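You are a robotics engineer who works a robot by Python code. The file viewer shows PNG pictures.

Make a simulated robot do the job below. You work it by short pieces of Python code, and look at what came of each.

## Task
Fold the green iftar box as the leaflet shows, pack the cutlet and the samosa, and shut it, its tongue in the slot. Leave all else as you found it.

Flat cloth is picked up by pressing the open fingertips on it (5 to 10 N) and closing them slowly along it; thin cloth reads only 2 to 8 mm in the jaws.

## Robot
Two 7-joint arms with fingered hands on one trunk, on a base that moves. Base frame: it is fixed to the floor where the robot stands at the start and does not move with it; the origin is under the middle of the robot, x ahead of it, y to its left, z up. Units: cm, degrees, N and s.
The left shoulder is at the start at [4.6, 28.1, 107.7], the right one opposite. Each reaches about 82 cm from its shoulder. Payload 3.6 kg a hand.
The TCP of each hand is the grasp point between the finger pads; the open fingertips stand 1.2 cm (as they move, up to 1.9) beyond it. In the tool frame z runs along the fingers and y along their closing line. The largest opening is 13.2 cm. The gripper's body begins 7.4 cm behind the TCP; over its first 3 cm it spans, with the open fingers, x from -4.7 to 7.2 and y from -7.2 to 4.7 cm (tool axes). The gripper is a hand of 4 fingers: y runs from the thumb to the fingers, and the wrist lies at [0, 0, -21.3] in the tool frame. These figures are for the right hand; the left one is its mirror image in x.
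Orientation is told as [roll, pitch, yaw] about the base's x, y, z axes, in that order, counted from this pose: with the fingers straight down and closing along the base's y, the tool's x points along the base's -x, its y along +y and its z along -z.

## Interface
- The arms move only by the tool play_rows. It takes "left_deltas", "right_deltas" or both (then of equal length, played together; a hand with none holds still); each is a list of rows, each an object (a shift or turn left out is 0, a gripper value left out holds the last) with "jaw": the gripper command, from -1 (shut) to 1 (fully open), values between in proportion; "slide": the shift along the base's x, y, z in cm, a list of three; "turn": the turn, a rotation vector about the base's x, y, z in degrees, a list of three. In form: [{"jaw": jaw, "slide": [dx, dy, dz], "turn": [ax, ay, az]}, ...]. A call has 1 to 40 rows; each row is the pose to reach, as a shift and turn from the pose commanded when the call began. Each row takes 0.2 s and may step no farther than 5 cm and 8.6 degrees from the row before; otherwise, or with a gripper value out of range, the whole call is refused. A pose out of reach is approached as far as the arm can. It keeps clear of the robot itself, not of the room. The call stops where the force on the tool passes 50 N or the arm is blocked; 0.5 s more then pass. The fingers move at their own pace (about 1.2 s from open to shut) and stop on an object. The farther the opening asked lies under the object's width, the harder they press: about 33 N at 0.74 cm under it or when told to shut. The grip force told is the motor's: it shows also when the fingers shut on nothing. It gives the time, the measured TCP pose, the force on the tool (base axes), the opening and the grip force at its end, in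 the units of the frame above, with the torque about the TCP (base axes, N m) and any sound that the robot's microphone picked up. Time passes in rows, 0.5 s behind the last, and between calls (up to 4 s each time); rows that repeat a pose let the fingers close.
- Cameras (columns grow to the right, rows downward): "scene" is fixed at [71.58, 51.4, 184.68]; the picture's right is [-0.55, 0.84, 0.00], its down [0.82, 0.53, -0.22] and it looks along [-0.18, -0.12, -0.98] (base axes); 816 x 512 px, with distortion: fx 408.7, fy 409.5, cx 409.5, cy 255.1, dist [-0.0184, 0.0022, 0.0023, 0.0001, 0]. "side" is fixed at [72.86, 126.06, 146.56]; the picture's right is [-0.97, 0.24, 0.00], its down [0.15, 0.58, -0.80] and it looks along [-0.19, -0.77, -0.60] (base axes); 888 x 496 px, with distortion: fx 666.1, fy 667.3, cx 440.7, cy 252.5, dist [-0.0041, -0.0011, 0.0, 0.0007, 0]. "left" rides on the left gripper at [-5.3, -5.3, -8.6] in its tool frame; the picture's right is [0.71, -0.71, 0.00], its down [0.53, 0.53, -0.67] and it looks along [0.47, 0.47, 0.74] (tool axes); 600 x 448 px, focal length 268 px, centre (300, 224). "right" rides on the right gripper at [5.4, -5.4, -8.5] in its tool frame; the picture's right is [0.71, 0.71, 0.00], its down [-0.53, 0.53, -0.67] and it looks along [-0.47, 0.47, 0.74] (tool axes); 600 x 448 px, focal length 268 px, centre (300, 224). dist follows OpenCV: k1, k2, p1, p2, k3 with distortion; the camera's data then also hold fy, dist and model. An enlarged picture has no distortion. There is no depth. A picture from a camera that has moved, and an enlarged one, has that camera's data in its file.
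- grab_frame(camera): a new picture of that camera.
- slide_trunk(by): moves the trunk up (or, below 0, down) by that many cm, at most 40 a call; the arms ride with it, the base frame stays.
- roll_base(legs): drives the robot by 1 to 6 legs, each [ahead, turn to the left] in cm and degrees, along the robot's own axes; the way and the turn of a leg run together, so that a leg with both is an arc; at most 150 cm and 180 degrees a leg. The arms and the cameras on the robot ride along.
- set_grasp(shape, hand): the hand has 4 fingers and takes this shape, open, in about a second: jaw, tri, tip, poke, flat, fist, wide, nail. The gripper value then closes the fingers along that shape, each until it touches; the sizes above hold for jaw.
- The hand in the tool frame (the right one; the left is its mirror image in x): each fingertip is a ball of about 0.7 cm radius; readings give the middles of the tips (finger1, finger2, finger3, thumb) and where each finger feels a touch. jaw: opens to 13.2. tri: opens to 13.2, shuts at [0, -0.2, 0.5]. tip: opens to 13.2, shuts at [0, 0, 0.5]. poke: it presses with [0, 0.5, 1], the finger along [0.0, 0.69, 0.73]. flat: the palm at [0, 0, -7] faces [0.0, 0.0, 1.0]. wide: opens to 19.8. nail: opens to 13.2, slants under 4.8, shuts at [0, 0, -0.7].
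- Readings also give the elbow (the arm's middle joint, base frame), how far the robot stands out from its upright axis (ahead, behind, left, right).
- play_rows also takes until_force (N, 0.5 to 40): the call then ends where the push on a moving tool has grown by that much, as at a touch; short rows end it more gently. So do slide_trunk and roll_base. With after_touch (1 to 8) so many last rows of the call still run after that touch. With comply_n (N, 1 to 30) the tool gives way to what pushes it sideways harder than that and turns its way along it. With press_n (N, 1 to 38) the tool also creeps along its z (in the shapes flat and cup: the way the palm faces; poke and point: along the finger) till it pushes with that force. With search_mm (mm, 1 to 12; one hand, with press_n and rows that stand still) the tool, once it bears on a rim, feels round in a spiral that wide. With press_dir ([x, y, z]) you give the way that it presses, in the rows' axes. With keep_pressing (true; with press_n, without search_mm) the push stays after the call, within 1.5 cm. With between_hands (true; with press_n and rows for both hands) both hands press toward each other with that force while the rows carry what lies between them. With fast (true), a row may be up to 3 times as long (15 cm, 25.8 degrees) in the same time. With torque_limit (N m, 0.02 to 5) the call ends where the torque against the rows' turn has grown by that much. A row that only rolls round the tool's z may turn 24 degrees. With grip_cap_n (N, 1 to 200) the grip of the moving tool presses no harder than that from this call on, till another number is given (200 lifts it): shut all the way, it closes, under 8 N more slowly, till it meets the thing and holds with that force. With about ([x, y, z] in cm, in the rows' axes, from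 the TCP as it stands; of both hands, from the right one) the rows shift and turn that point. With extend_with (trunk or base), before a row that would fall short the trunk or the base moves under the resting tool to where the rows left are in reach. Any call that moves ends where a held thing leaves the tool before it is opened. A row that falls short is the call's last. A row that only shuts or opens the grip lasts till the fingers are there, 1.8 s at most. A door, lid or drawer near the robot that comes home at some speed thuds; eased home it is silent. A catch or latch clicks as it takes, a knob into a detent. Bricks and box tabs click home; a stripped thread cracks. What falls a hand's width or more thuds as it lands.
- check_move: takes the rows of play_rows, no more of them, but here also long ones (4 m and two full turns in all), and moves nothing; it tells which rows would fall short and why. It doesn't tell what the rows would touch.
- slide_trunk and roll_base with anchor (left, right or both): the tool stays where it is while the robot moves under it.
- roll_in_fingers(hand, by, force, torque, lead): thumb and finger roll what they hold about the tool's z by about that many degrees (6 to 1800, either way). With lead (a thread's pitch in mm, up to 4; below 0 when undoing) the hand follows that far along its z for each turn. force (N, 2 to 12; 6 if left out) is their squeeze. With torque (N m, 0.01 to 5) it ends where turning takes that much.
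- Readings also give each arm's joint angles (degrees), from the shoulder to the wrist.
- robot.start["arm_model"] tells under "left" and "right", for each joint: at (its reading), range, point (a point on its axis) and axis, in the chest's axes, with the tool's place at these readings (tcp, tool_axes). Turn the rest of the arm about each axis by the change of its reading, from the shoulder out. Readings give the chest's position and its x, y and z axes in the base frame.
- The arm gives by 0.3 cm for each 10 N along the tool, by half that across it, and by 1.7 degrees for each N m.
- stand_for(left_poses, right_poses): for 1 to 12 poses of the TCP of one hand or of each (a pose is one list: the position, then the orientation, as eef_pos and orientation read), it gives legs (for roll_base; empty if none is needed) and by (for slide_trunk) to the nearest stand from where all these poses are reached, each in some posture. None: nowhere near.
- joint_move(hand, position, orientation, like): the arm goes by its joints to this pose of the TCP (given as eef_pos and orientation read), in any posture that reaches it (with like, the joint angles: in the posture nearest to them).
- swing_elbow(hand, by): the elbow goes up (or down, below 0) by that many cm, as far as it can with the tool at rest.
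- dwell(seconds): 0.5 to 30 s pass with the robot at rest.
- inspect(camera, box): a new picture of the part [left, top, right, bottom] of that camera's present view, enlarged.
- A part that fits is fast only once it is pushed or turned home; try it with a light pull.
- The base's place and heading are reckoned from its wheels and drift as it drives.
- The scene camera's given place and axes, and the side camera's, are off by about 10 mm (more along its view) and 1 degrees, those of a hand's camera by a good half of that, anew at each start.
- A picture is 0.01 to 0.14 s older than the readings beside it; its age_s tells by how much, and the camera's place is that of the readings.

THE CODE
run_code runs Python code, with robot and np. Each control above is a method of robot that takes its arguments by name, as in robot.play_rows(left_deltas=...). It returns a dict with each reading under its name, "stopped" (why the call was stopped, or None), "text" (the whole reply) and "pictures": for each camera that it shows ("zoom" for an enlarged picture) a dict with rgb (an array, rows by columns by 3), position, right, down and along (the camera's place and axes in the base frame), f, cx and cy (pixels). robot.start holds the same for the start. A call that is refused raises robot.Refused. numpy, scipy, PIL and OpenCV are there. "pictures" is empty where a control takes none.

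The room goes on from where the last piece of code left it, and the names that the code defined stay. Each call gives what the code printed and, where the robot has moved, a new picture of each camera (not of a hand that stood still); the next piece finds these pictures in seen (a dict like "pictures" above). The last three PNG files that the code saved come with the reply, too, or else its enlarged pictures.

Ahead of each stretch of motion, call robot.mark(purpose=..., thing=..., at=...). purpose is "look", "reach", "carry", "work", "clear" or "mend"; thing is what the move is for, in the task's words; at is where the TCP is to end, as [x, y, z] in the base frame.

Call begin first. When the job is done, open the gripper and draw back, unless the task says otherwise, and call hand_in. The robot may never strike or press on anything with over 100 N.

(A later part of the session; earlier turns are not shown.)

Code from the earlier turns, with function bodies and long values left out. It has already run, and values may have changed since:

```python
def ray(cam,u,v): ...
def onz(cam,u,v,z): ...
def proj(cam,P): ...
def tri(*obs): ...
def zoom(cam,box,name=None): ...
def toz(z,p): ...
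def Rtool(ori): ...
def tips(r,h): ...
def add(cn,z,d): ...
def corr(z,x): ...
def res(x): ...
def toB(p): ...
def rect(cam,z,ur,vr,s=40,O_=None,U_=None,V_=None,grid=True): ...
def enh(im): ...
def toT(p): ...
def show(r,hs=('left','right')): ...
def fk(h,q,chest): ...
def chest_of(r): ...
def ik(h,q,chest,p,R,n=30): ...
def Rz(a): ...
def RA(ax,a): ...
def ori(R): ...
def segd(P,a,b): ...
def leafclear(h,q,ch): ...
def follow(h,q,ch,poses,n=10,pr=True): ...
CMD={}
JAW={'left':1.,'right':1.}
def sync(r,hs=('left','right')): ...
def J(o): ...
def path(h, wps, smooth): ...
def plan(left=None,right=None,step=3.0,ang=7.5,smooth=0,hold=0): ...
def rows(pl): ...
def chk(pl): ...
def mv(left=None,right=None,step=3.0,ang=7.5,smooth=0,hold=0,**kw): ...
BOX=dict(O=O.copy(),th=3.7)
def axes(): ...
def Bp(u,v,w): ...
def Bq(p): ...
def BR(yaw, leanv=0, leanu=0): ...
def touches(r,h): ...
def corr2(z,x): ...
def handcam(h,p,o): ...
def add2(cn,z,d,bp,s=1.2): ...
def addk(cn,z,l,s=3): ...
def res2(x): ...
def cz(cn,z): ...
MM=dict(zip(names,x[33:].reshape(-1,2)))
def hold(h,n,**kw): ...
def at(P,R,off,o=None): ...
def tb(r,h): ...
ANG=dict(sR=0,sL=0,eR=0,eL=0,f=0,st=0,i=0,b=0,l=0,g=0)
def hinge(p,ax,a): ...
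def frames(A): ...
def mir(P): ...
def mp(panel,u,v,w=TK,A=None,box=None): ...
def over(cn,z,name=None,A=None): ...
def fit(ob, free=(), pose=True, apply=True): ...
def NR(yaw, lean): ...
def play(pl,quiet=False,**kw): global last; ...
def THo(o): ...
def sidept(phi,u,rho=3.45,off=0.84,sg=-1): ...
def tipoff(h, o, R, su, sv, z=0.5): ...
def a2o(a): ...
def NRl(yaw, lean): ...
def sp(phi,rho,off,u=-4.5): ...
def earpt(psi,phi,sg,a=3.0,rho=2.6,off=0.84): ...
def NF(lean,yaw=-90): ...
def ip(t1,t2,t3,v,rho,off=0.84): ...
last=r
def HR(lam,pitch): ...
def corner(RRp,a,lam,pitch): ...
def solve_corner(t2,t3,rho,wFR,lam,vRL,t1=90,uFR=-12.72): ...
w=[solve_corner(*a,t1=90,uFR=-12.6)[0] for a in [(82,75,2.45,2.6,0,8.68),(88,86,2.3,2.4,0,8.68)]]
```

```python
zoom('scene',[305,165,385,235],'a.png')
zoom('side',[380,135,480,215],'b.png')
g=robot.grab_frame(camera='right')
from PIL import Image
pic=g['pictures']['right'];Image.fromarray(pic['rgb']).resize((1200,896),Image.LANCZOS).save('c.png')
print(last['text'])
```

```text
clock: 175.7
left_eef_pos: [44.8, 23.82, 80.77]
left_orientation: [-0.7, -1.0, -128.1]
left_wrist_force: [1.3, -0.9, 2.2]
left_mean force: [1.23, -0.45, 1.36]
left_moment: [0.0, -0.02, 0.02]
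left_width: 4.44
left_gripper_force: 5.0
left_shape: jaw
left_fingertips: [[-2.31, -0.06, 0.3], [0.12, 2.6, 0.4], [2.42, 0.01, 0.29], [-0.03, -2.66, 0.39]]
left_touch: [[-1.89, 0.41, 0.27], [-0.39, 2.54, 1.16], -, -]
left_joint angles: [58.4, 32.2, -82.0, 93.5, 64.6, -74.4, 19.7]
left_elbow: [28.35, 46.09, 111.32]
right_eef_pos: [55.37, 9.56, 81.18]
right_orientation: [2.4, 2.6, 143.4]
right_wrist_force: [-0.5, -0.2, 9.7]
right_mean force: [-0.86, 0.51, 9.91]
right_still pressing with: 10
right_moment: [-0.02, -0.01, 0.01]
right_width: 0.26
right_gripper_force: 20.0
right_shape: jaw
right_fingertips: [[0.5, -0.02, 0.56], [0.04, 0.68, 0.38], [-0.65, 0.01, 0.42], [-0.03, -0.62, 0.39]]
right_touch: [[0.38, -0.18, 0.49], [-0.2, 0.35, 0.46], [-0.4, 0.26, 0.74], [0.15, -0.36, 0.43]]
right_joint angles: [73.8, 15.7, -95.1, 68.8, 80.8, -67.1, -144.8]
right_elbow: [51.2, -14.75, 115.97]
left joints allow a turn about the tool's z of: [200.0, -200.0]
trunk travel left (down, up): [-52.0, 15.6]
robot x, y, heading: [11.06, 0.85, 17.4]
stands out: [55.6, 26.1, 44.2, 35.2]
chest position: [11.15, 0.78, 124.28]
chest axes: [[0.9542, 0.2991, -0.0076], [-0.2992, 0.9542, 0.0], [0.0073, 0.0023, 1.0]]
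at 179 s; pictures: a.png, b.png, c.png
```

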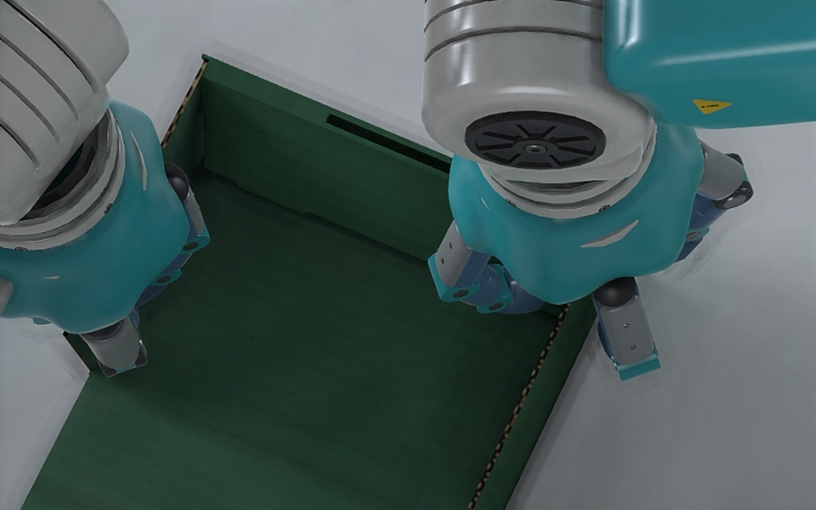

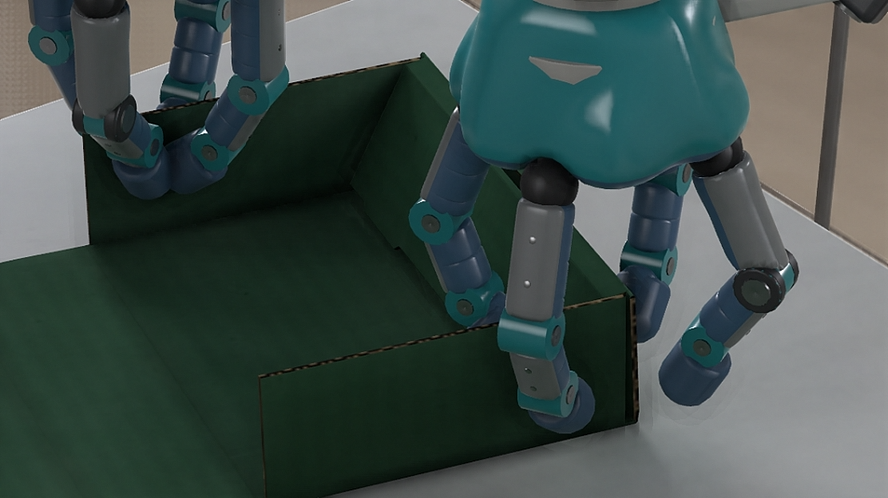

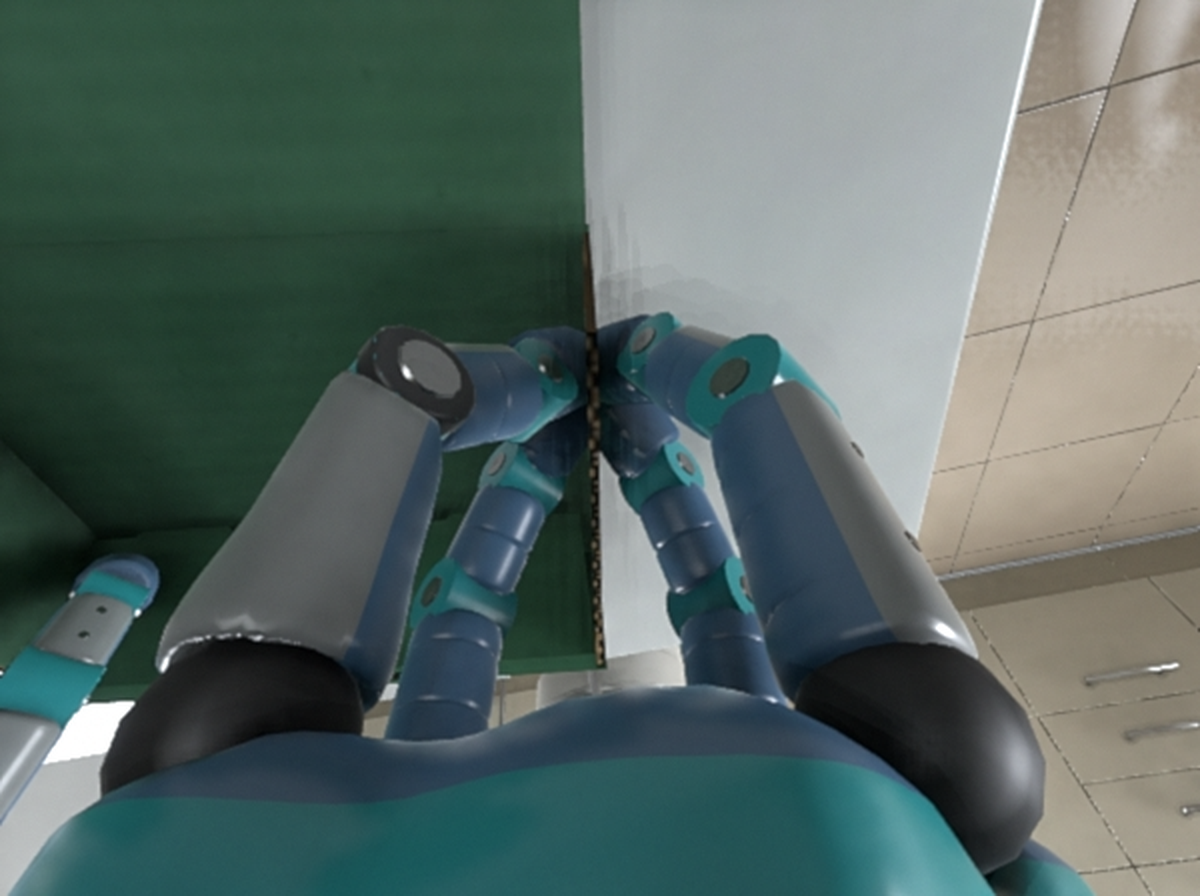

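```python
z1=zoom('scene',[250,145,395,305],'a.png')
z2=zoom('side',[380,130,510,225])
z3=zoom('scene',[295,155,405,245])
A=dict(ANG,sR=90,sL=90,eR=88,eL=88,f=90,st=80,i=75)
over('side',z2,'b.png',A);over('scene',z3,'c.png',A)
print(MM)
```

```text
{'bLb': array([-0.01235109,  8.17102736]), 'bLf': array([-11.48151122,   8.18389931]), 'bRb': array([ 0.01212626, -8.17055217]), 'bRf': array([-11.49704573,  -8.26113953]), 'eLa': array([-13.97069231,  12.38538107]), 'eLb': array([-15.58752567,  11.33531919]), 'eLc': array([-15.60210332,   8.3383838 ]), 'eRa': array([-14.02266065, -12.3971935 ]), 'eRb': array([-15.62192454, -11.39650606]), 'eRc': array([-15.57445873,  -8.35406496]), 'fL': array([-16.2535289 ,   8.18846204]), 'fR': array([-16.23979818,  -8.21140627]), 'g1': array([17.50946269, -2.82110435]), 'g2': array([18.92444305, -1.81142725]), 'g3': array([18.89650782,  1.80622188]), 'g4': array([17.53345271,  2.79376819]), 'gL': array([16.31660459,  2.80810844]), 'gR': array([16.37164273, -2.82985648]), 'iL': array([-21.15928651,   7.58394052]), 'iR': array([-21.17939943,  -7.58071094]), 'lL': array([16.32512154,  8.1050846 ]), 'lR': array([16.31858293, -8.10311483]), 'sLb': array([-0.02893961, 12.46376995]), 'sLf': array([-11.44113535,  12.47741065]), 'sRb': array([ -0.06315283, -12.49580409]), 'sRf': array([-11.46229041, -12.51840461]), 'slL1': array([-11.32780632,   3.20561646]), 'slL2': array([-10.97320777,   6.38375602]), 'slR1': array([-11.34524229,  -6.38657166]), 'slR2': array([-10.9748281 ,  -3.20912487]), 'tL1': array([-21.38329421,   3.47457282]), 'tL2': array([-21.38517114,   6.07791187]), 'ts1': array([-16.76577701,  -3.0014094 ]), 'ts2': array([-16.38527859,   3.00688954]), 'ts3': array([-16.73421853,   2.97254347])}
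at 182 s; pictures: a.png, b.png, c.png
```

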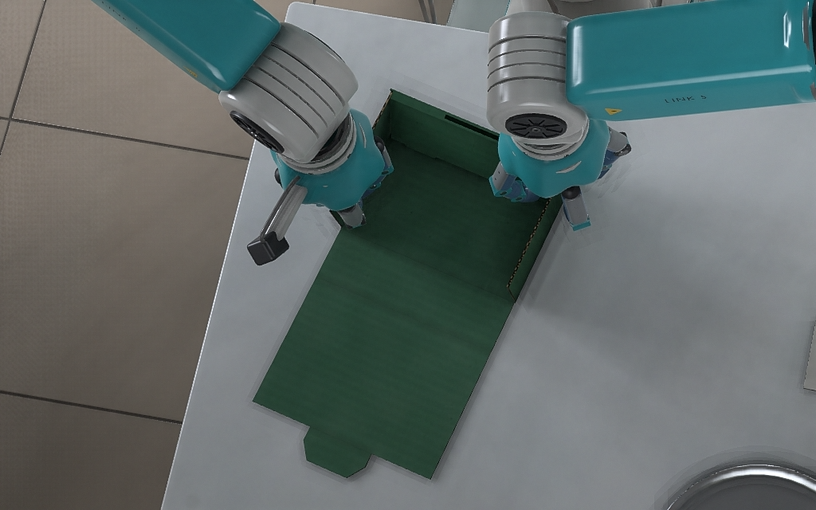

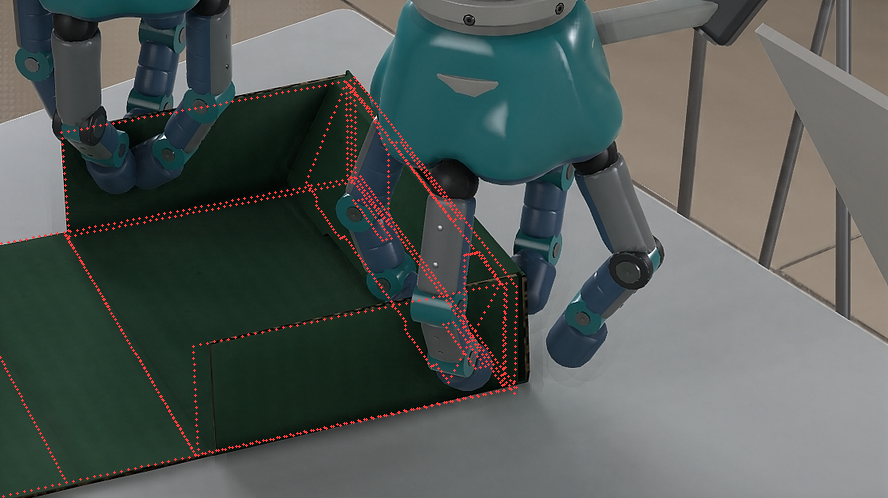

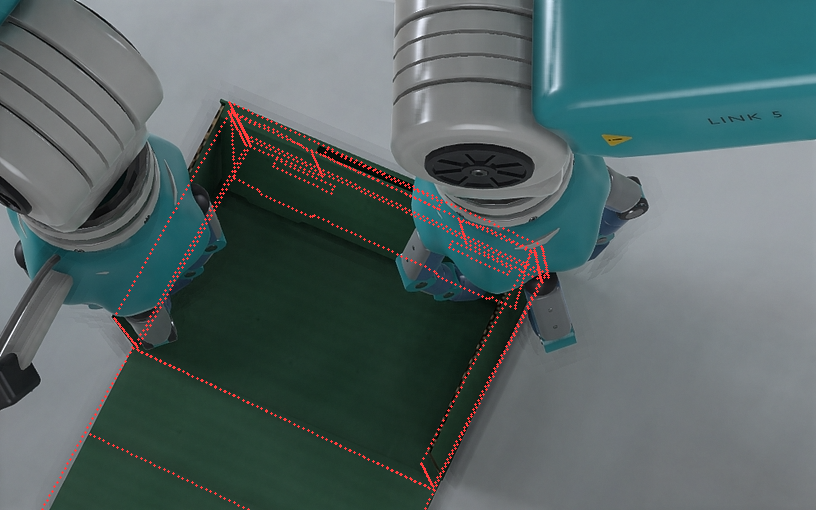

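```python
fit([('scene',z1,{'lR':(253,401),'lL':(432,479),'sLb':(507,287),'gR':(309,426),'gL':(371,454)}),('side',z2,{'sLb':(211,343),'sLf':(513,276)}),('scene',z3,{'fR':(221,101),'sLb':(427,453),'ts1':(317,152)})],free=('sL','f','st'))
U,V=axes()
print(Bq(tips(last,'left')).round(2),tb(last,'left'));print(Bq(tips(last,'right')).round(2))
for st,i in ((75,75),):
    A=dict(ANG,sR=90,eR=88,eL=88,st=st,i=i)
    over('side',z2,'b.png',A);over('scene',z3,'c.png',A)
```

```text
pose [56.55 17.81] 8.75 {'sL': 90.1, 'f': 91.5, 'st': 84.0} res [-0.03 -0.01 -0.16  0.02 -0.02  0.02  0.06  0.07  0.06 -0.05 -0.07  0.03
  0.12 -0.04 -0.01  0.01  0.01 -0.03  0.01 -0.01]
[[-12.44   6.19   2.54]
 [ -8.85   5.91   2.37]
 [ -8.94   9.37   2.47]
 [-12.55   9.64   2.44]] [[-11.81, 6.13, 2.56], [-9.28, 5.6, 1.62], None, None]
[[-2.06 -8.35  2.67]
 [-2.88 -8.51  2.86]
 [-2.89 -7.55  2.76]
 [-2.   -7.55  2.79]]
at 182 s; pictures: b.png, c.png
```

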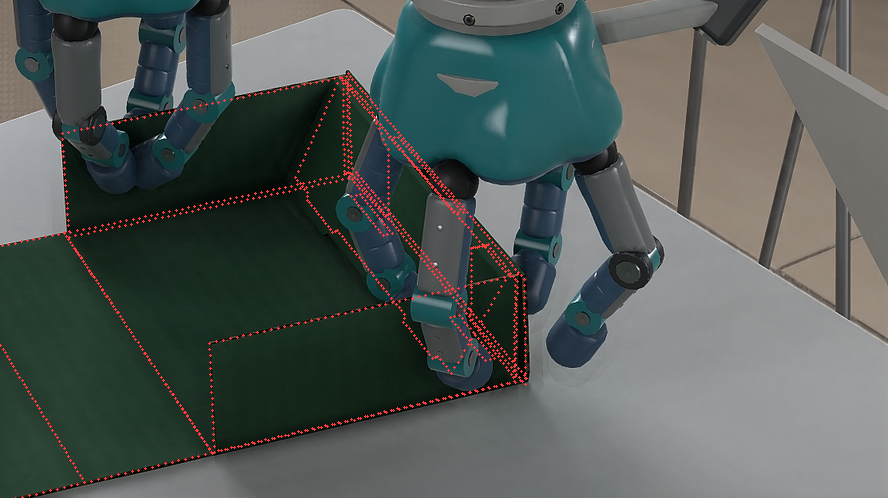

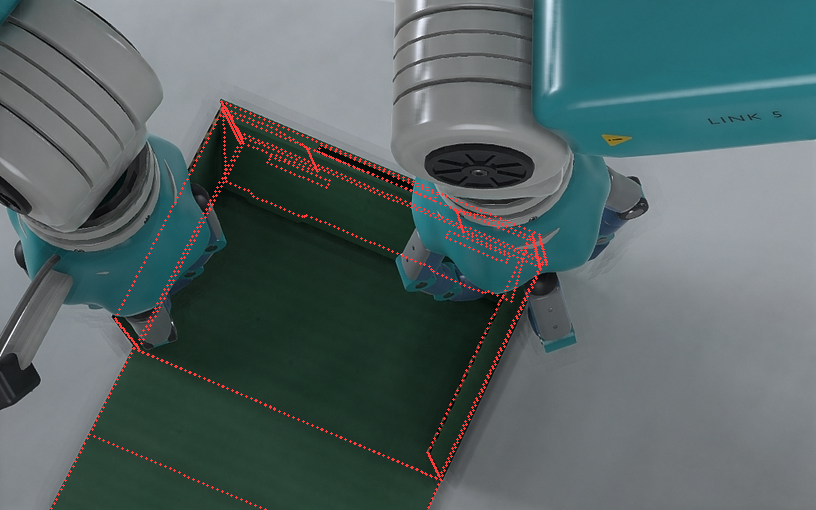

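```python
p0,R0=CMD['left'];R1=HR(0,-8)
p1=Bp(-10.75,7.65,2.7)
p2=Bp(-11.0,7.6,2.55)
pl={'left':[(p0,R0,J(4.9)),(p0,R0,J(4.9)),(p1,HR(0,-5),J(4.9)),(p1,R1,-1),((p1+p2)/2,R1,-1),(p2,R1,-1),(p2,R1,-1),(p2,R1,-1),(p2,R1,-1)]}
r=play(pl,grip_cap_n=15)
zoom('scene',[295,155,405,245],'a.png')
zoom('side',[380,130,510,225],'b.png')
```

```text
t 186.7 stopped None {'left_mean force': [0.1, 0.62, 1.01], 'right_mean force': [-0.18, -0.17, 9.8]}
  left tcp [-11.08   7.8    2.71] [-5.6, -5.6, -125.8] F [-1.8, 1.4, 0.5] w 1.75 gf 15.1 tips [[-12.49, 6.36, 2.41], [-9.14, 5.91, 2.06], [-10.52, 8.29, 2.27], [-11.65, 8.42, 2.38]] touch [[-11.98, 6.42, 2.42], [-9.6, 5.7, 1.47], [-10.63, 8.04, 2.24], [-11.53, 8.02, 2.4]]
at 187 s; pictures: scene, left, side, a.png, b.png
```

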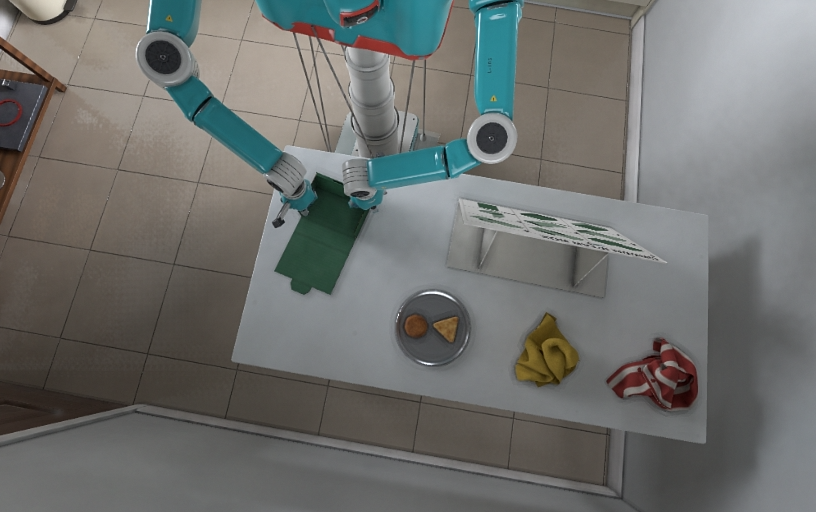

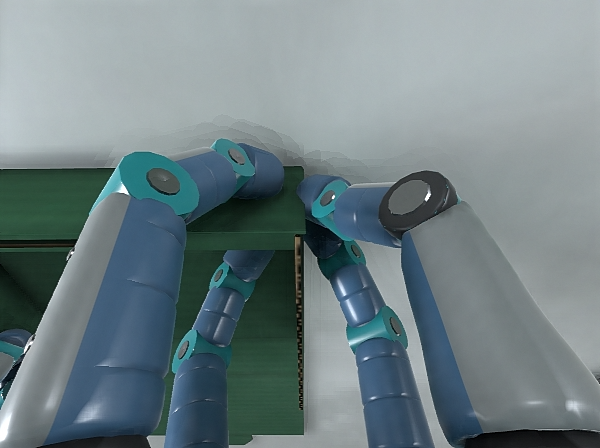

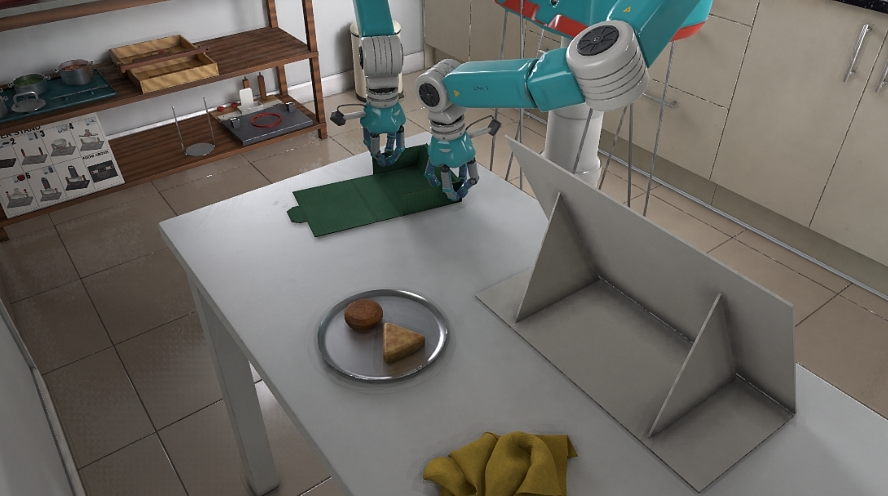

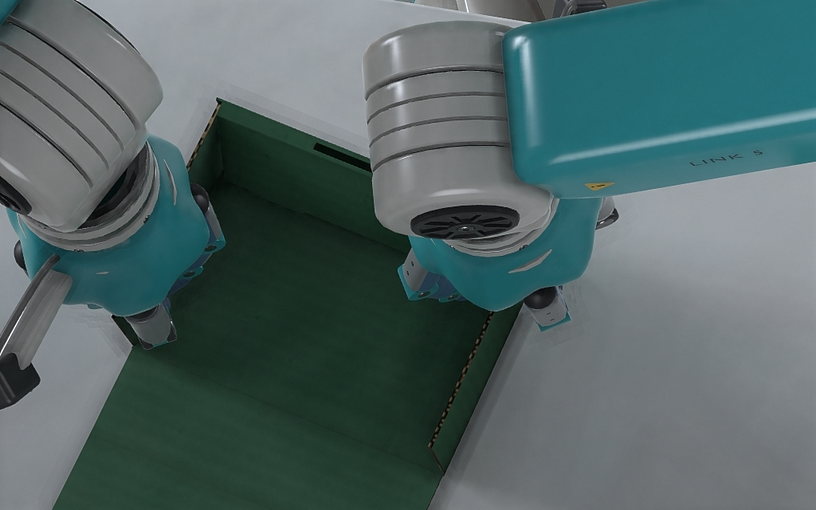

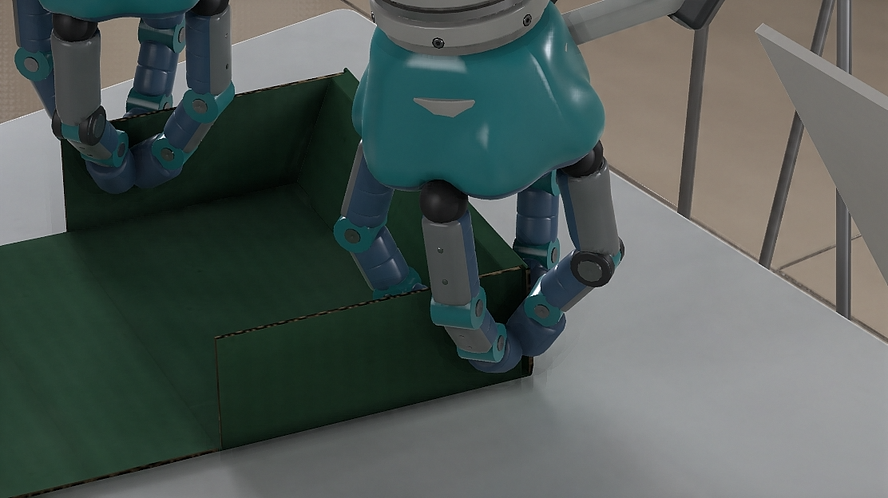

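```python
print([l for l in last['text'].split('\n') if l.startswith('left_')])
z1=zoom('scene',[250,145,395,305],'a.png')
z2=zoom('side',[395,135,470,210],'b.png')
pic=robot.grab_frame(camera='right')['pictures']['right']
z4=zoom('right',[0,200,320,380],'c.png')
```

```text
['left_eef_pos: [44.42, 23.84, 80.68]', 'left_orientation: [-5.6, -5.6, -125.8]', 'left_wrist_force: [-1.8, 1.4, 0.5]', 'left_mean force: [0.1, 0.62, 1.01]', 'left_moment: [-0.04, -0.12, 0.03]', 'left_width: 1.75', 'left_gripper_force: 15.1', 'left_shape: jaw', 'left_fingertips: [[-1.98, 0.05, 0.49], [0.07, 2.76, 0.38], [0.78, 0.09, 0.36], [0.07, -0.8, 0.4]]', 'left_touch: [[-1.58, 0.37, 0.41], [-0.33, 2.64, 1.03], [0.53, 0.2, 0.4], [-0.13, -0.44, 0.37]]', 'left_joint angles: [58.7, 29.9, -80.7, 87.3, 71.8, -77.5, 16.0]', 'left_elbow: [29.22, 44.66, 111.04]']
at 187 s; pictures: a.png, b.png, c.png
```

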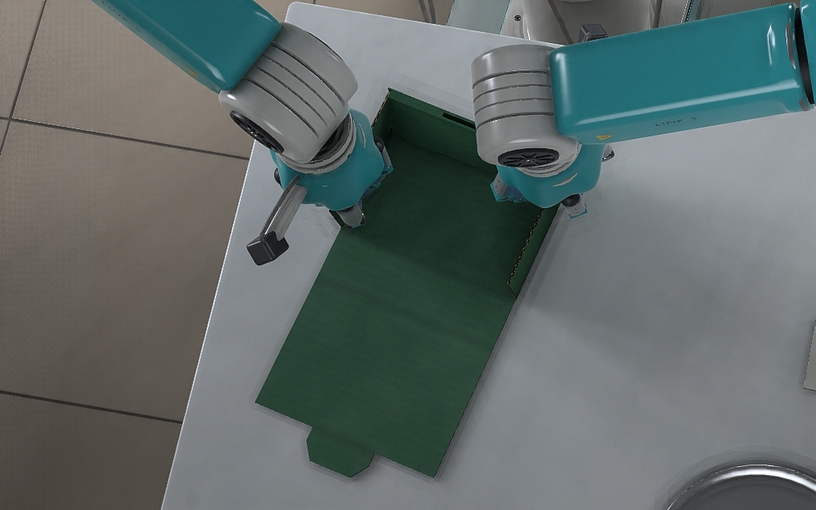

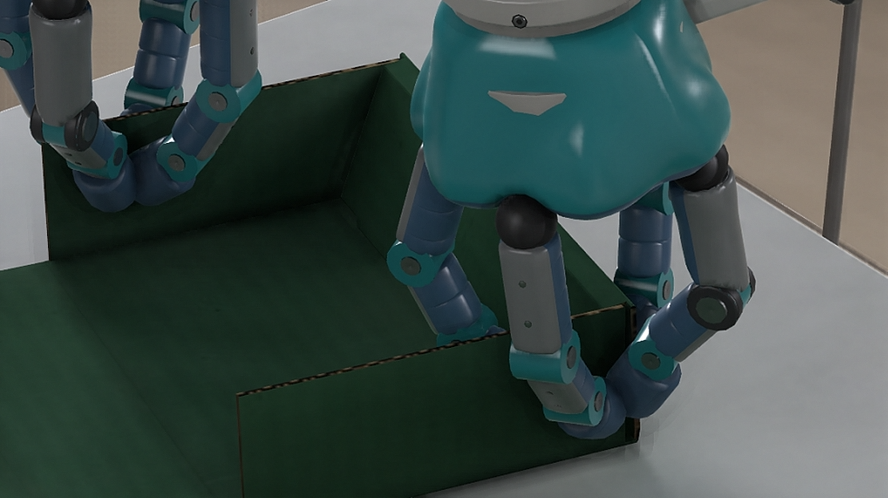

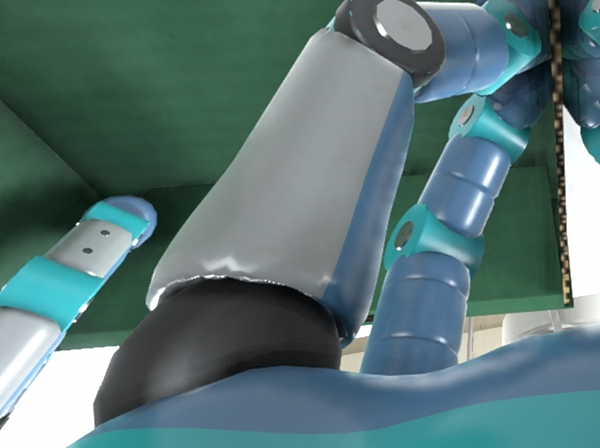

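```python
def enh(z,name,g=0.6,lo=0,hi=140):
    im=np.clip((z['rgb'].astype(float)-lo)/(hi-lo),0,1)**g*255
    Image.fromarray(im.astype(np.uint8)).save(name)
z5=zoom('side',[405,138,450,178]);enh(z5,'a.png',0.8,0,90)
z6=zoom('scene',[305,165,365,210]);enh(z6,'b.png',0.8,0,110)
z7=zoom('left',[0,140,330,390]);enh(z7,'c.png',0.9,0,150)
```

```text
at 187 s; pictures: a.png, b.png, c.png
```

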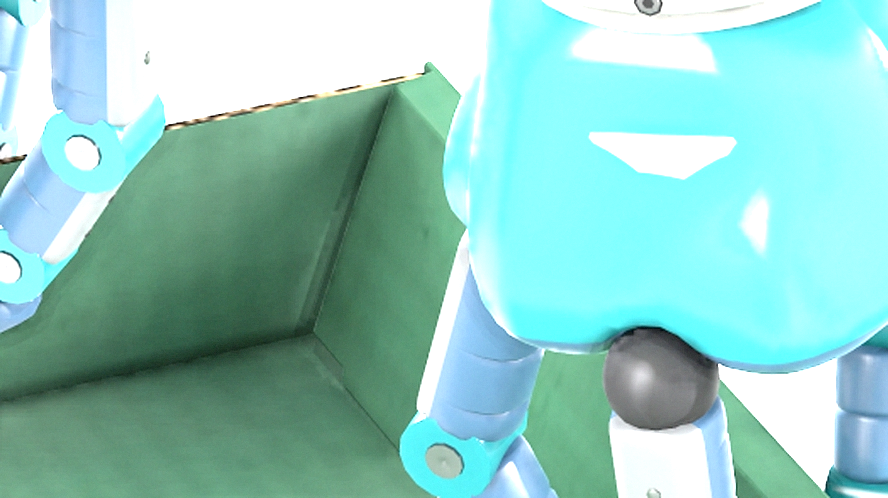

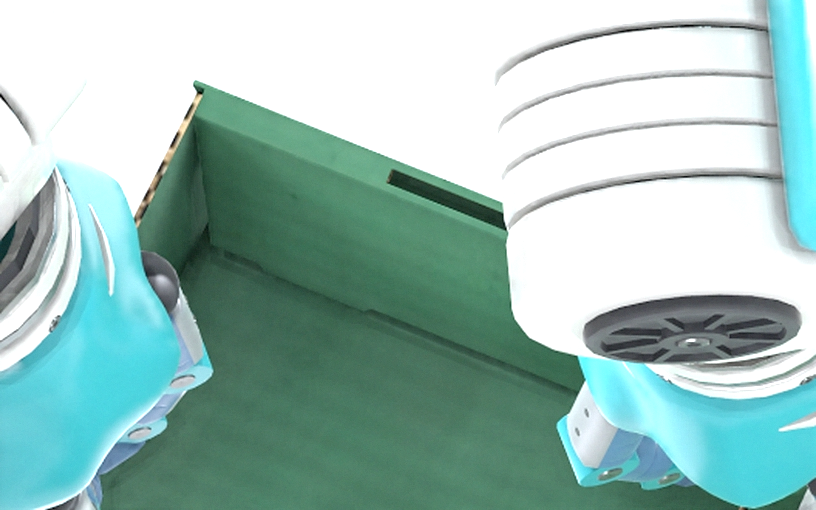

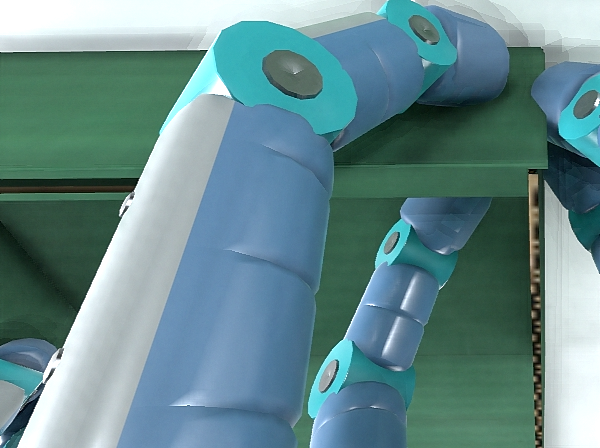

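```python
ANG.update(st=95,i=60,sR=90,eR=88,eL=88)
fit([('scene',z1,{'lR':(255,402),'lL':(435,478),'sLb':(507,285),'gR':(311,427),'gL':(374,454)}),
     ('side',z5,{('i',-21.17,-7.58,0):(316,331),('i',-16.93,-7.58,0):(394,88),('f',-16.25,-8.21,0.05):(428,63)}),
     ('scene',z6,{('i',-21.17,-7.58,0):(212,246),('i',-16.93,-7.58,0):(197,119),('f',-16.25,-8.21,0.05):(196,82),('st',-16.39,-3.0,0):(393,170)})],free=('sL','f','st','i'))
U,V=axes()
print(Bq(tips(last,'left')).round(2),tb(last,'left'))
for k in (('i',-21.38,-5,0.12),('i',-16.93,-5,0.12),('f',-16.25,-5,0.12)): print(Bq(mp(*k)).round(2))
```

```text
pose [56.49 17.75] 9.63 {'sL': 90.2, 'f': 92.6, 'st': 83.1, 'i': 73.7} res [-0.04  0.04 -0.14  0.    0.01 -0.02  0.09  0.04  0.04 -0.08 -0.03 -0.07
  0.01  0.05  0.04  0.06 -0.04 -0.1   0.13  0.11 -0.03  0.01 -0.04 -0.01]
[[-12.32   6.61   2.41]
 [ -8.98   6.1    2.06]
 [-10.32   8.51   2.27]
 [-11.44   8.65   2.38]] [[-11.81, 6.66, 2.42], [-9.44, 5.9, 1.47], [-10.43, 8.25, 2.24], [-11.33, 8.25, 2.4]]
[-9.38 -5.    0.4 ]
[-10.95  -5.     4.57]
[-11.65  -5.     4.55]
at 187 s; pictures: none, as the robot has not moved
```

```python
p0,R0=CMD['left'];R1=HR(0,-8)
print(Bq(p0))
p1=Bp(-11.1,7.8,2.75)
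pl={'left':[(p0,R0,J(2.15)),((p0+p1)/2,R1,J(2.15)),(p1,R1,J(2.15)),(p1,R1,J(2.15)),(p1,R1,J(2.15))]}
r=play(pl,grip_cap_n=30)
print(r['left_fingertips'])
z5=zoom('side',[405,138,450,178]);enh(z5,'a.png',0.8,0,90)
z6=zoom('scene',[305,165,365,210]);enh(z6,'b.png',0.8,0,110)
```

```text
[-10.86312279   7.9995       2.69832692]
t 188.3 stopped None {'left_mean force': [-1.15, 2.67, 0.27], 'right_mean force': [-0.15, -1.33, 9.93]}
  left tcp [-11.18   7.89   2.77] [-5.9, -5.6, -125.2] F [-1.5, 2.1, 0.1] w 2.23 gf 0.1 tips [[-12.77, 6.45, 2.49], [-9.27, 5.91, 2.15], [-10.58, 8.59, 2.24], [-11.78, 8.41, 2.55]] touch [[-12.16, 6.44, 2.46], [-9.76, 5.71, 1.46], [-10.63, 8.13, 2.28], [-11.81, 8.06, 2.58]]
[[-2.1, -0.06, 0.5], [0.0, 2.8, 0.34], [0.97, -0.02, 0.44], [-0.03, -0.76, 0.3]]
at 188 s; pictures: scene, left, side, a.png, b.png
```

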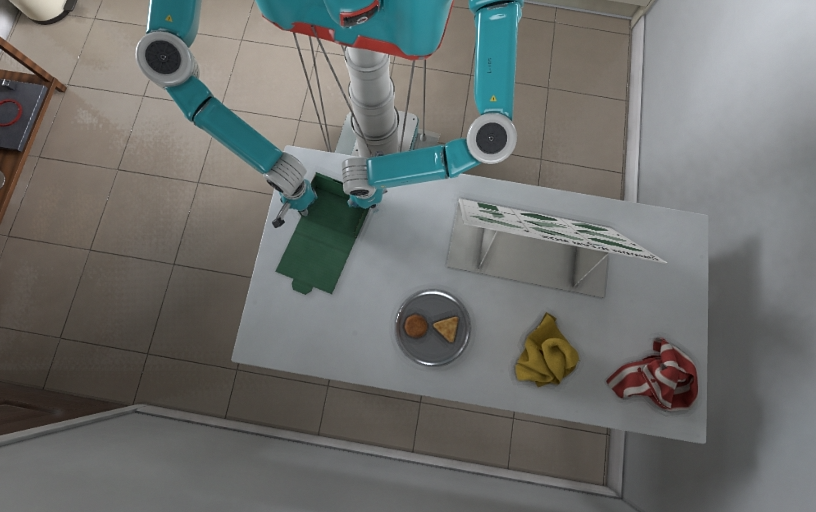

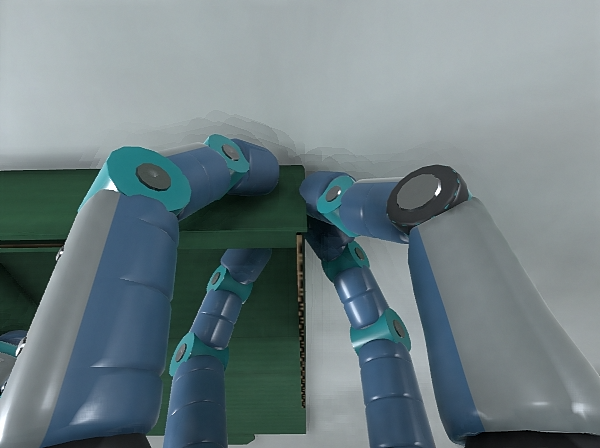

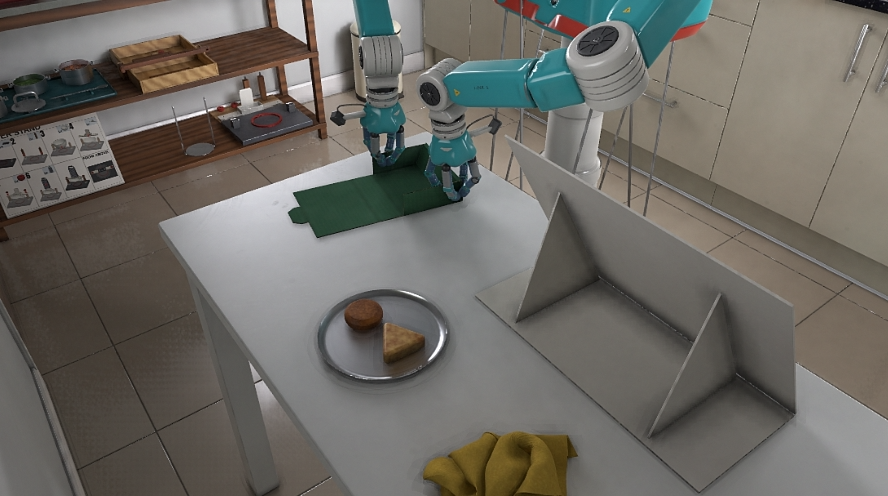

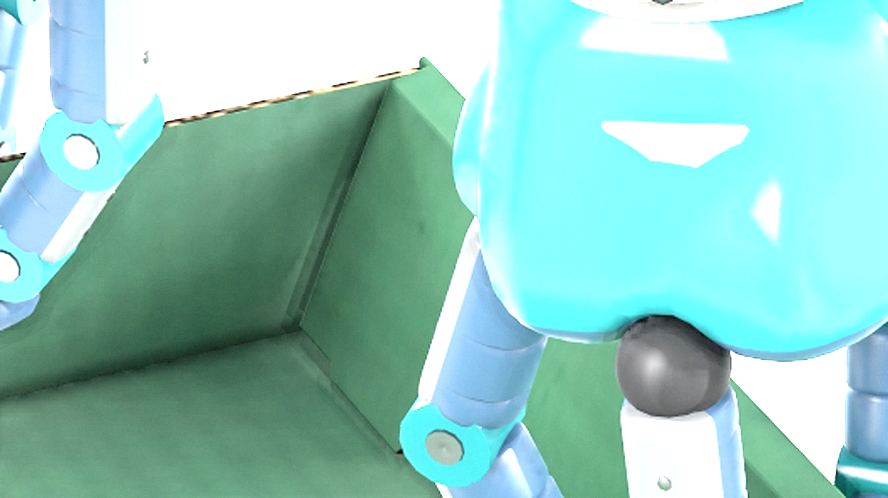

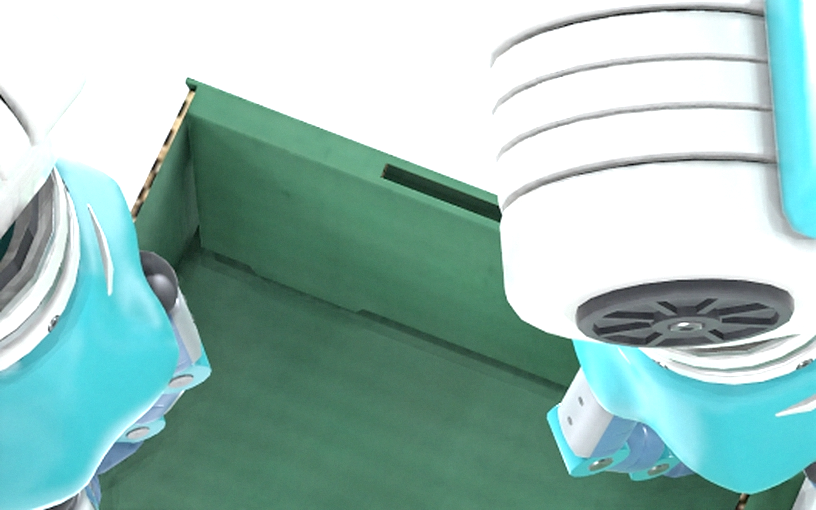

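```python
z1=zoom('scene',[250,145,395,305],'a.png')
z2=zoom('side',[380,130,510,225],'b.png')
```

```text
at 188 s; pictures: a.png, b.png
```

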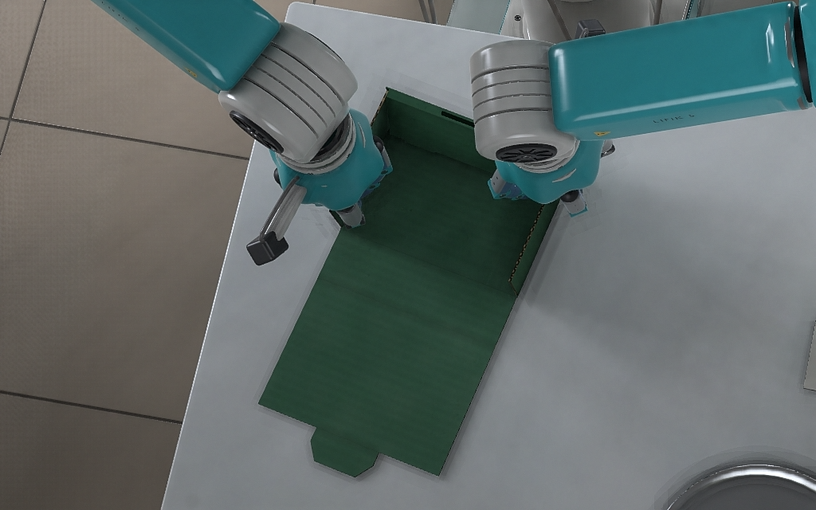

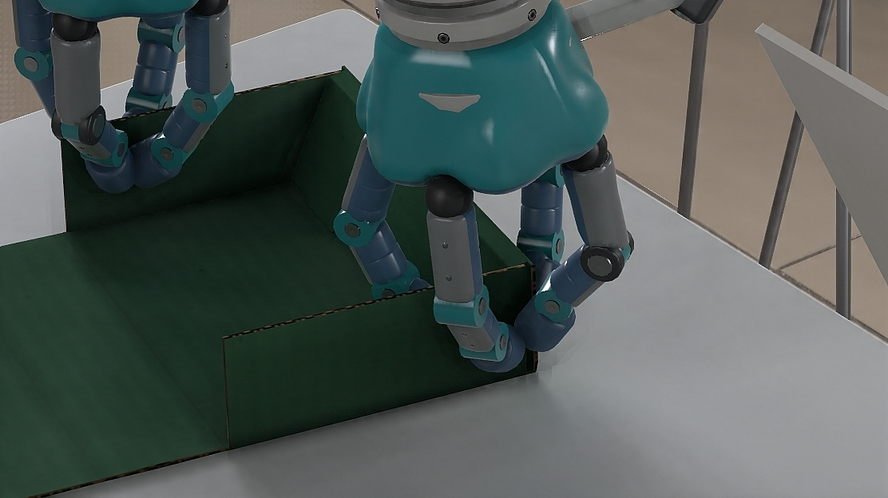

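```python
fit([('scene',z1,{'lR':(259,403),'lL':(440,476),'sLb':(509,282),'gR':(315,427),'gL':(379,453)}),('side',z2,{'sLb':(223,339),'sLf':(521,265)}),
     ('side',z5,{('i',-21.17,-7.58,0):(301,327),('i',-16.93,-7.58,0):(390,81),('f',-16.25,-8.21,0.05):(423,58)}),
     ('scene',z6,{('i',-21.17,-7.58,0):(201,247),('i',-16.93,-7.58,0):(189,117),('f',-16.25,-8.21,0.05):(188,79),('st',-16.39,-3.0,0):(388,164)})],free=('sL','f','st','i'))
U,V=axes()
print(Bq(tips(last,'left')).round(2),tb(last,'left'))
for k in (('i',-21.38,-5,0.12),('i',-16.93,-5,0.12),('f',-16.25,-5,0.12)): print(Bq(mp(*k)).round(2))
OFF=np.array([[-2.1,-0.03,0.48],[0.02,2.78,0.36],[0.95,0.0,0.42],[0,-0.78,0.35]])
p0,R0=CMD['left']
def yawpose(psi,vRR,wRR,uFR=-12.45,pitch=0):
    R=RA(-V,pitch)@Rz(psi)@R0
    T=(OFF-OFF[1])@R.T; Tb=np.c_[T@U,T@V,T[:,2]]
    RR=np.array([uFR-Tb[0,0],vRR,wRR]);p=Bp(*RR)-R@OFF[1]
    return (p,R,None),Tb+RR
def dcorner(q):
    du=-11.85-q[0];dv=q[1]-8.1
    return round(float(np.hypot(max(du,0),max(dv,0)) if max(du,dv)>0 else max(du,dv)),2)
for psi,vRR in ((0,6.2),(10,6.3),(20,6.3),(30,6.4),(40,6.5),(50,6.6),(58,6.6)):
    w,T=yawpose(psi,vRR,2.1);print(psi,T.round(2).tolist(),dcorner(T[2]),dcorner(T[3]))
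```

```text
pose [56.33 17.74] 10.71 {'sL': 90.4, 'f': 92.8, 'st': 81.8, 'i': 72.0} res [-0.07  0.07 -0.12 -0.   -0.03 -0.05  0.11  0.06  0.02 -0.07 -0.03  0.02
  0.1   0.03 -0.02 -0.12  0.01  0.06  0.03  0.06 -0.01 -0.05  0.15  0.08
 -0.03  0.02 -0.06 -0.02]
[[-12.48   6.67   2.49]
 [ -9.     6.06   2.15]
 [-10.25   8.77   2.24]
 [-11.45   8.61   2.55]] [[-11.87, 6.64, 2.46], [-9.48, 5.88, 1.46], [-10.31, 8.31, 2.28], [-11.49, 8.26, 2.58]]
[-9.17 -5.    0.5 ]
[-10.93  -5.     4.58]
[-11.64  -5.     4.54]
0 [[-12.45, 6.76, 2.48], [-8.99, 6.2, 2.1], [-10.24, 8.85, 2.23], [-11.44, 8.75, 2.48]] 0.75 0.65
10 [[-12.45, 6.25, 2.48], [-8.95, 6.3, 2.1], [-10.64, 8.69, 2.23], [-11.81, 8.39, 2.48]] 0.59 0.29
20 [[-12.45, 5.64, 2.48], [-9.01, 6.3, 2.1], [-11.09, 8.36, 2.23], [-12.19, 7.86, 2.48]] 0.26 0.34
30 [[-12.45, 5.16, 2.48], [-9.18, 6.4, 2.1], [-11.58, 8.07, 2.23], [-12.58, 7.39, 2.48]] -0.03 0.73
40 [[-12.45, 4.71, 2.48], [-9.44, 6.5, 2.1], [-12.1, 7.73, 2.23], [-12.96, 6.88, 2.48]] 0.25 1.11
50 [[-12.45, 4.31, 2.48], [-9.8, 6.6, 2.1], [-12.63, 7.35, 2.23], [-13.33, 6.36, 2.48]] 0.78 1.48
58 [[-12.45, 3.97, 2.48], [-10.14, 6.6, 2.1], [-13.05, 6.95, 2.23], [-13.61, 5.88, 2.48]] 1.2 1.76
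at 188 s; pictures: none, as the robot has not moved
```

```python
robot.mark(purpose='work',thing='inner wall of the iftar box',at=[float(x) for x in Bp(-12.3,7.2,2.7).round(1)])
w1,T=yawpose(8,6.5,2.15,uFR=-12.55);w2,T=yawpose(20,6.85,2.15,uFR=-12.55)
r=mv(left=[(w1[0],w1[1],2.7),(w2[0],w2[1],2.7)],step=0.5,ang=5,hold=1)
print(r['left_fingertips'])
z5=zoom('side',[405,138,450,178]);enh(z5,'a.png',0.8,0,90)
z2=zoom('side',[380,130,510,225],'b.png')
```

```text
t 189.8 stopped None {}
  left tcp [-11.5    7.85   2.58] [-5.7, -5.9, -105.4] F [0.5, -0.8, 0.6] w 2.65 gf 0.1 tips [[-12.5, 5.74, 2.4], [-8.68, 6.46, 1.97], [-10.99, 8.93, 2.07], [-12.51, 8.37, 2.39]] touch [None, [-9.12, 6.11, 1.18], None, None]
[[-2.3, 0.07, 0.41], [0.06, 3.19, 0.29], [1.24, 0.02, 0.38], [0.05, -1.11, 0.3]]
at 190 s; pictures: scene, left, side, a.png, b.png
```

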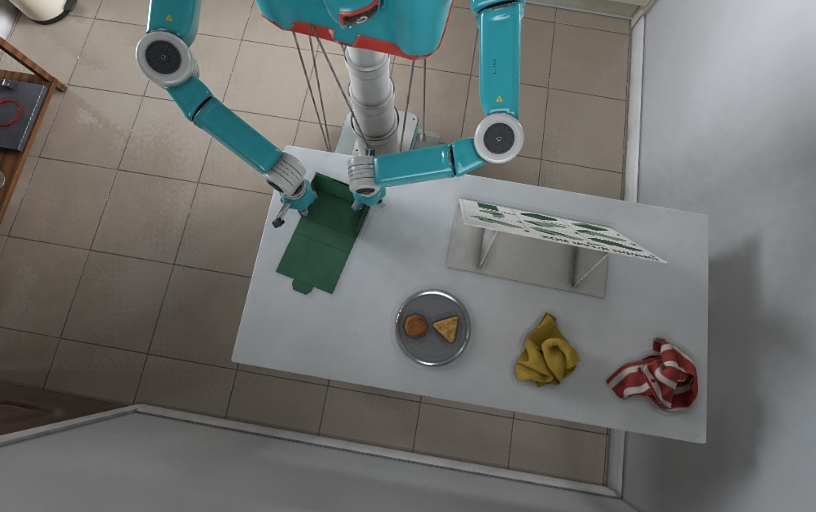

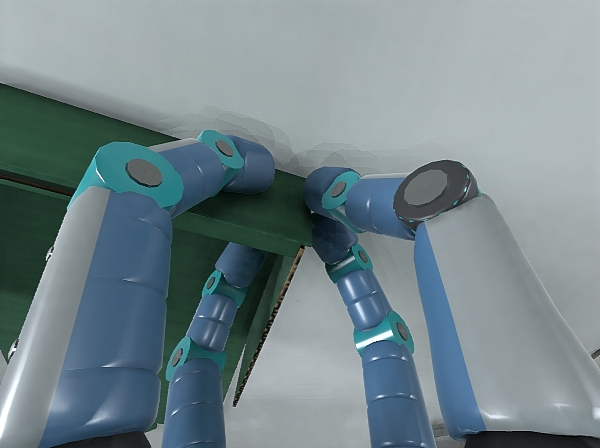

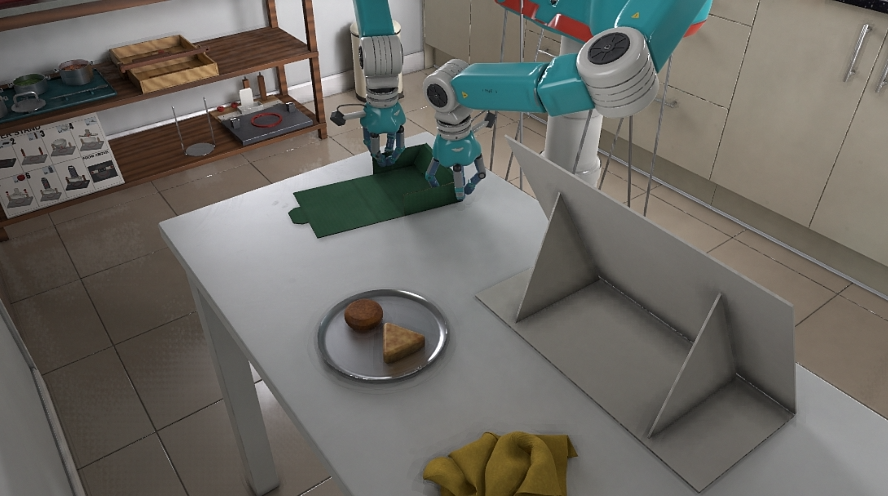

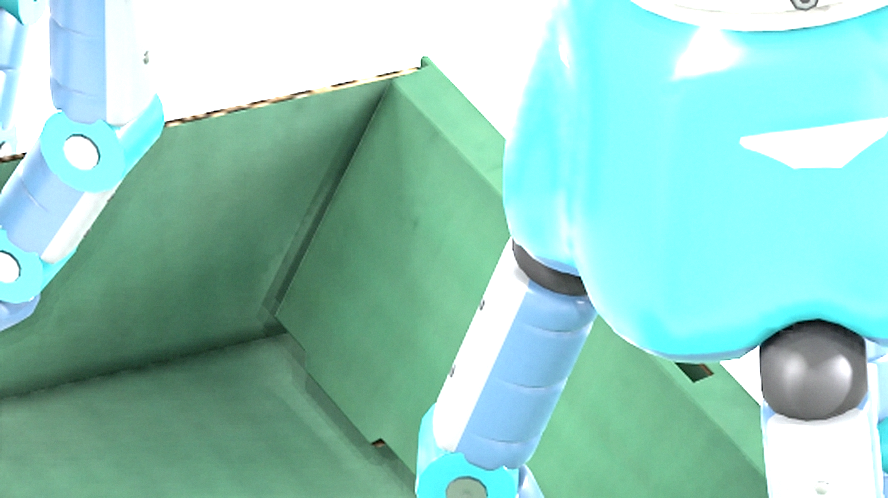

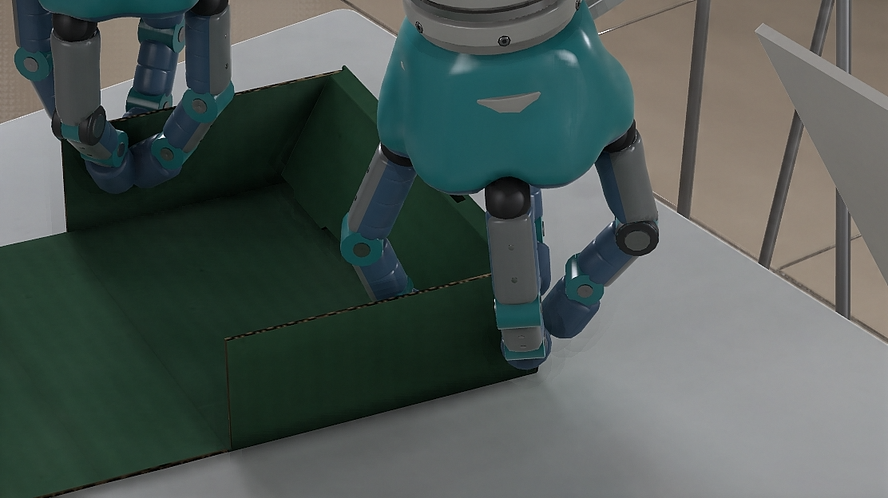

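```python
OFF=np.array([[-2.32,0.03,0.41],[0.03,3.15,0.32],[1.24,0.02,0.38],[0.03,-1.11,0.3]])
p0,R0=CMD['left']
for psi,vRR,uF,wr in ((0,6.5,-12.5,2.0),(8,6.7,-12.6,2.0),(16,6.8,-12.75,2.05),(24,6.7,-12.7,2.1),(32,6.6,-12.6,2.15),(40,6.5,-12.55,2.2),(46,6.4,-12.55,2.2)):
    w,T=yawpose(psi,vRR,wr,uFR=uF);print(psi,T.round(2).tolist(),dcorner(T[2]),dcorner(T[3]))
```

```text
0 [[-12.5, 5.79, 2.46], [-8.69, 6.5, 2.0], [-10.95, 8.98, 2.13], [-12.47, 8.41, 2.44]] 0.88 0.69
8 [[-12.6, 5.47, 2.46], [-8.92, 6.7, 2.0], [-11.5, 8.84, 2.13], [-12.93, 8.06, 2.44]] 0.74 1.08
16 [[-12.75, 5.07, 2.51], [-9.28, 6.8, 2.05], [-12.13, 8.56, 2.18], [-13.44, 7.59, 2.49]] 0.54 1.59
24 [[-12.7, 4.5, 2.56], [-9.5, 6.7, 2.1], [-12.58, 8.04, 2.23], [-13.74, 6.9, 2.54]] 0.73 1.89
32 [[-12.6, 3.98, 2.61], [-9.74, 6.6, 2.15], [-12.97, 7.5, 2.28], [-13.96, 6.21, 2.59]] 1.12 2.11
40 [[-12.55, 3.51, 2.66], [-10.08, 6.5, 2.2], [-13.41, 6.94, 2.33], [-14.21, 5.53, 2.64]] 1.56 2.36
46 [[-12.55, 3.16, 2.66], [-10.41, 6.4, 2.2], [-13.76, 6.49, 2.33], [-14.41, 5.0, 2.64]] 1.91 2.56
at 190 s; pictures: none, as the robot has not moved
```

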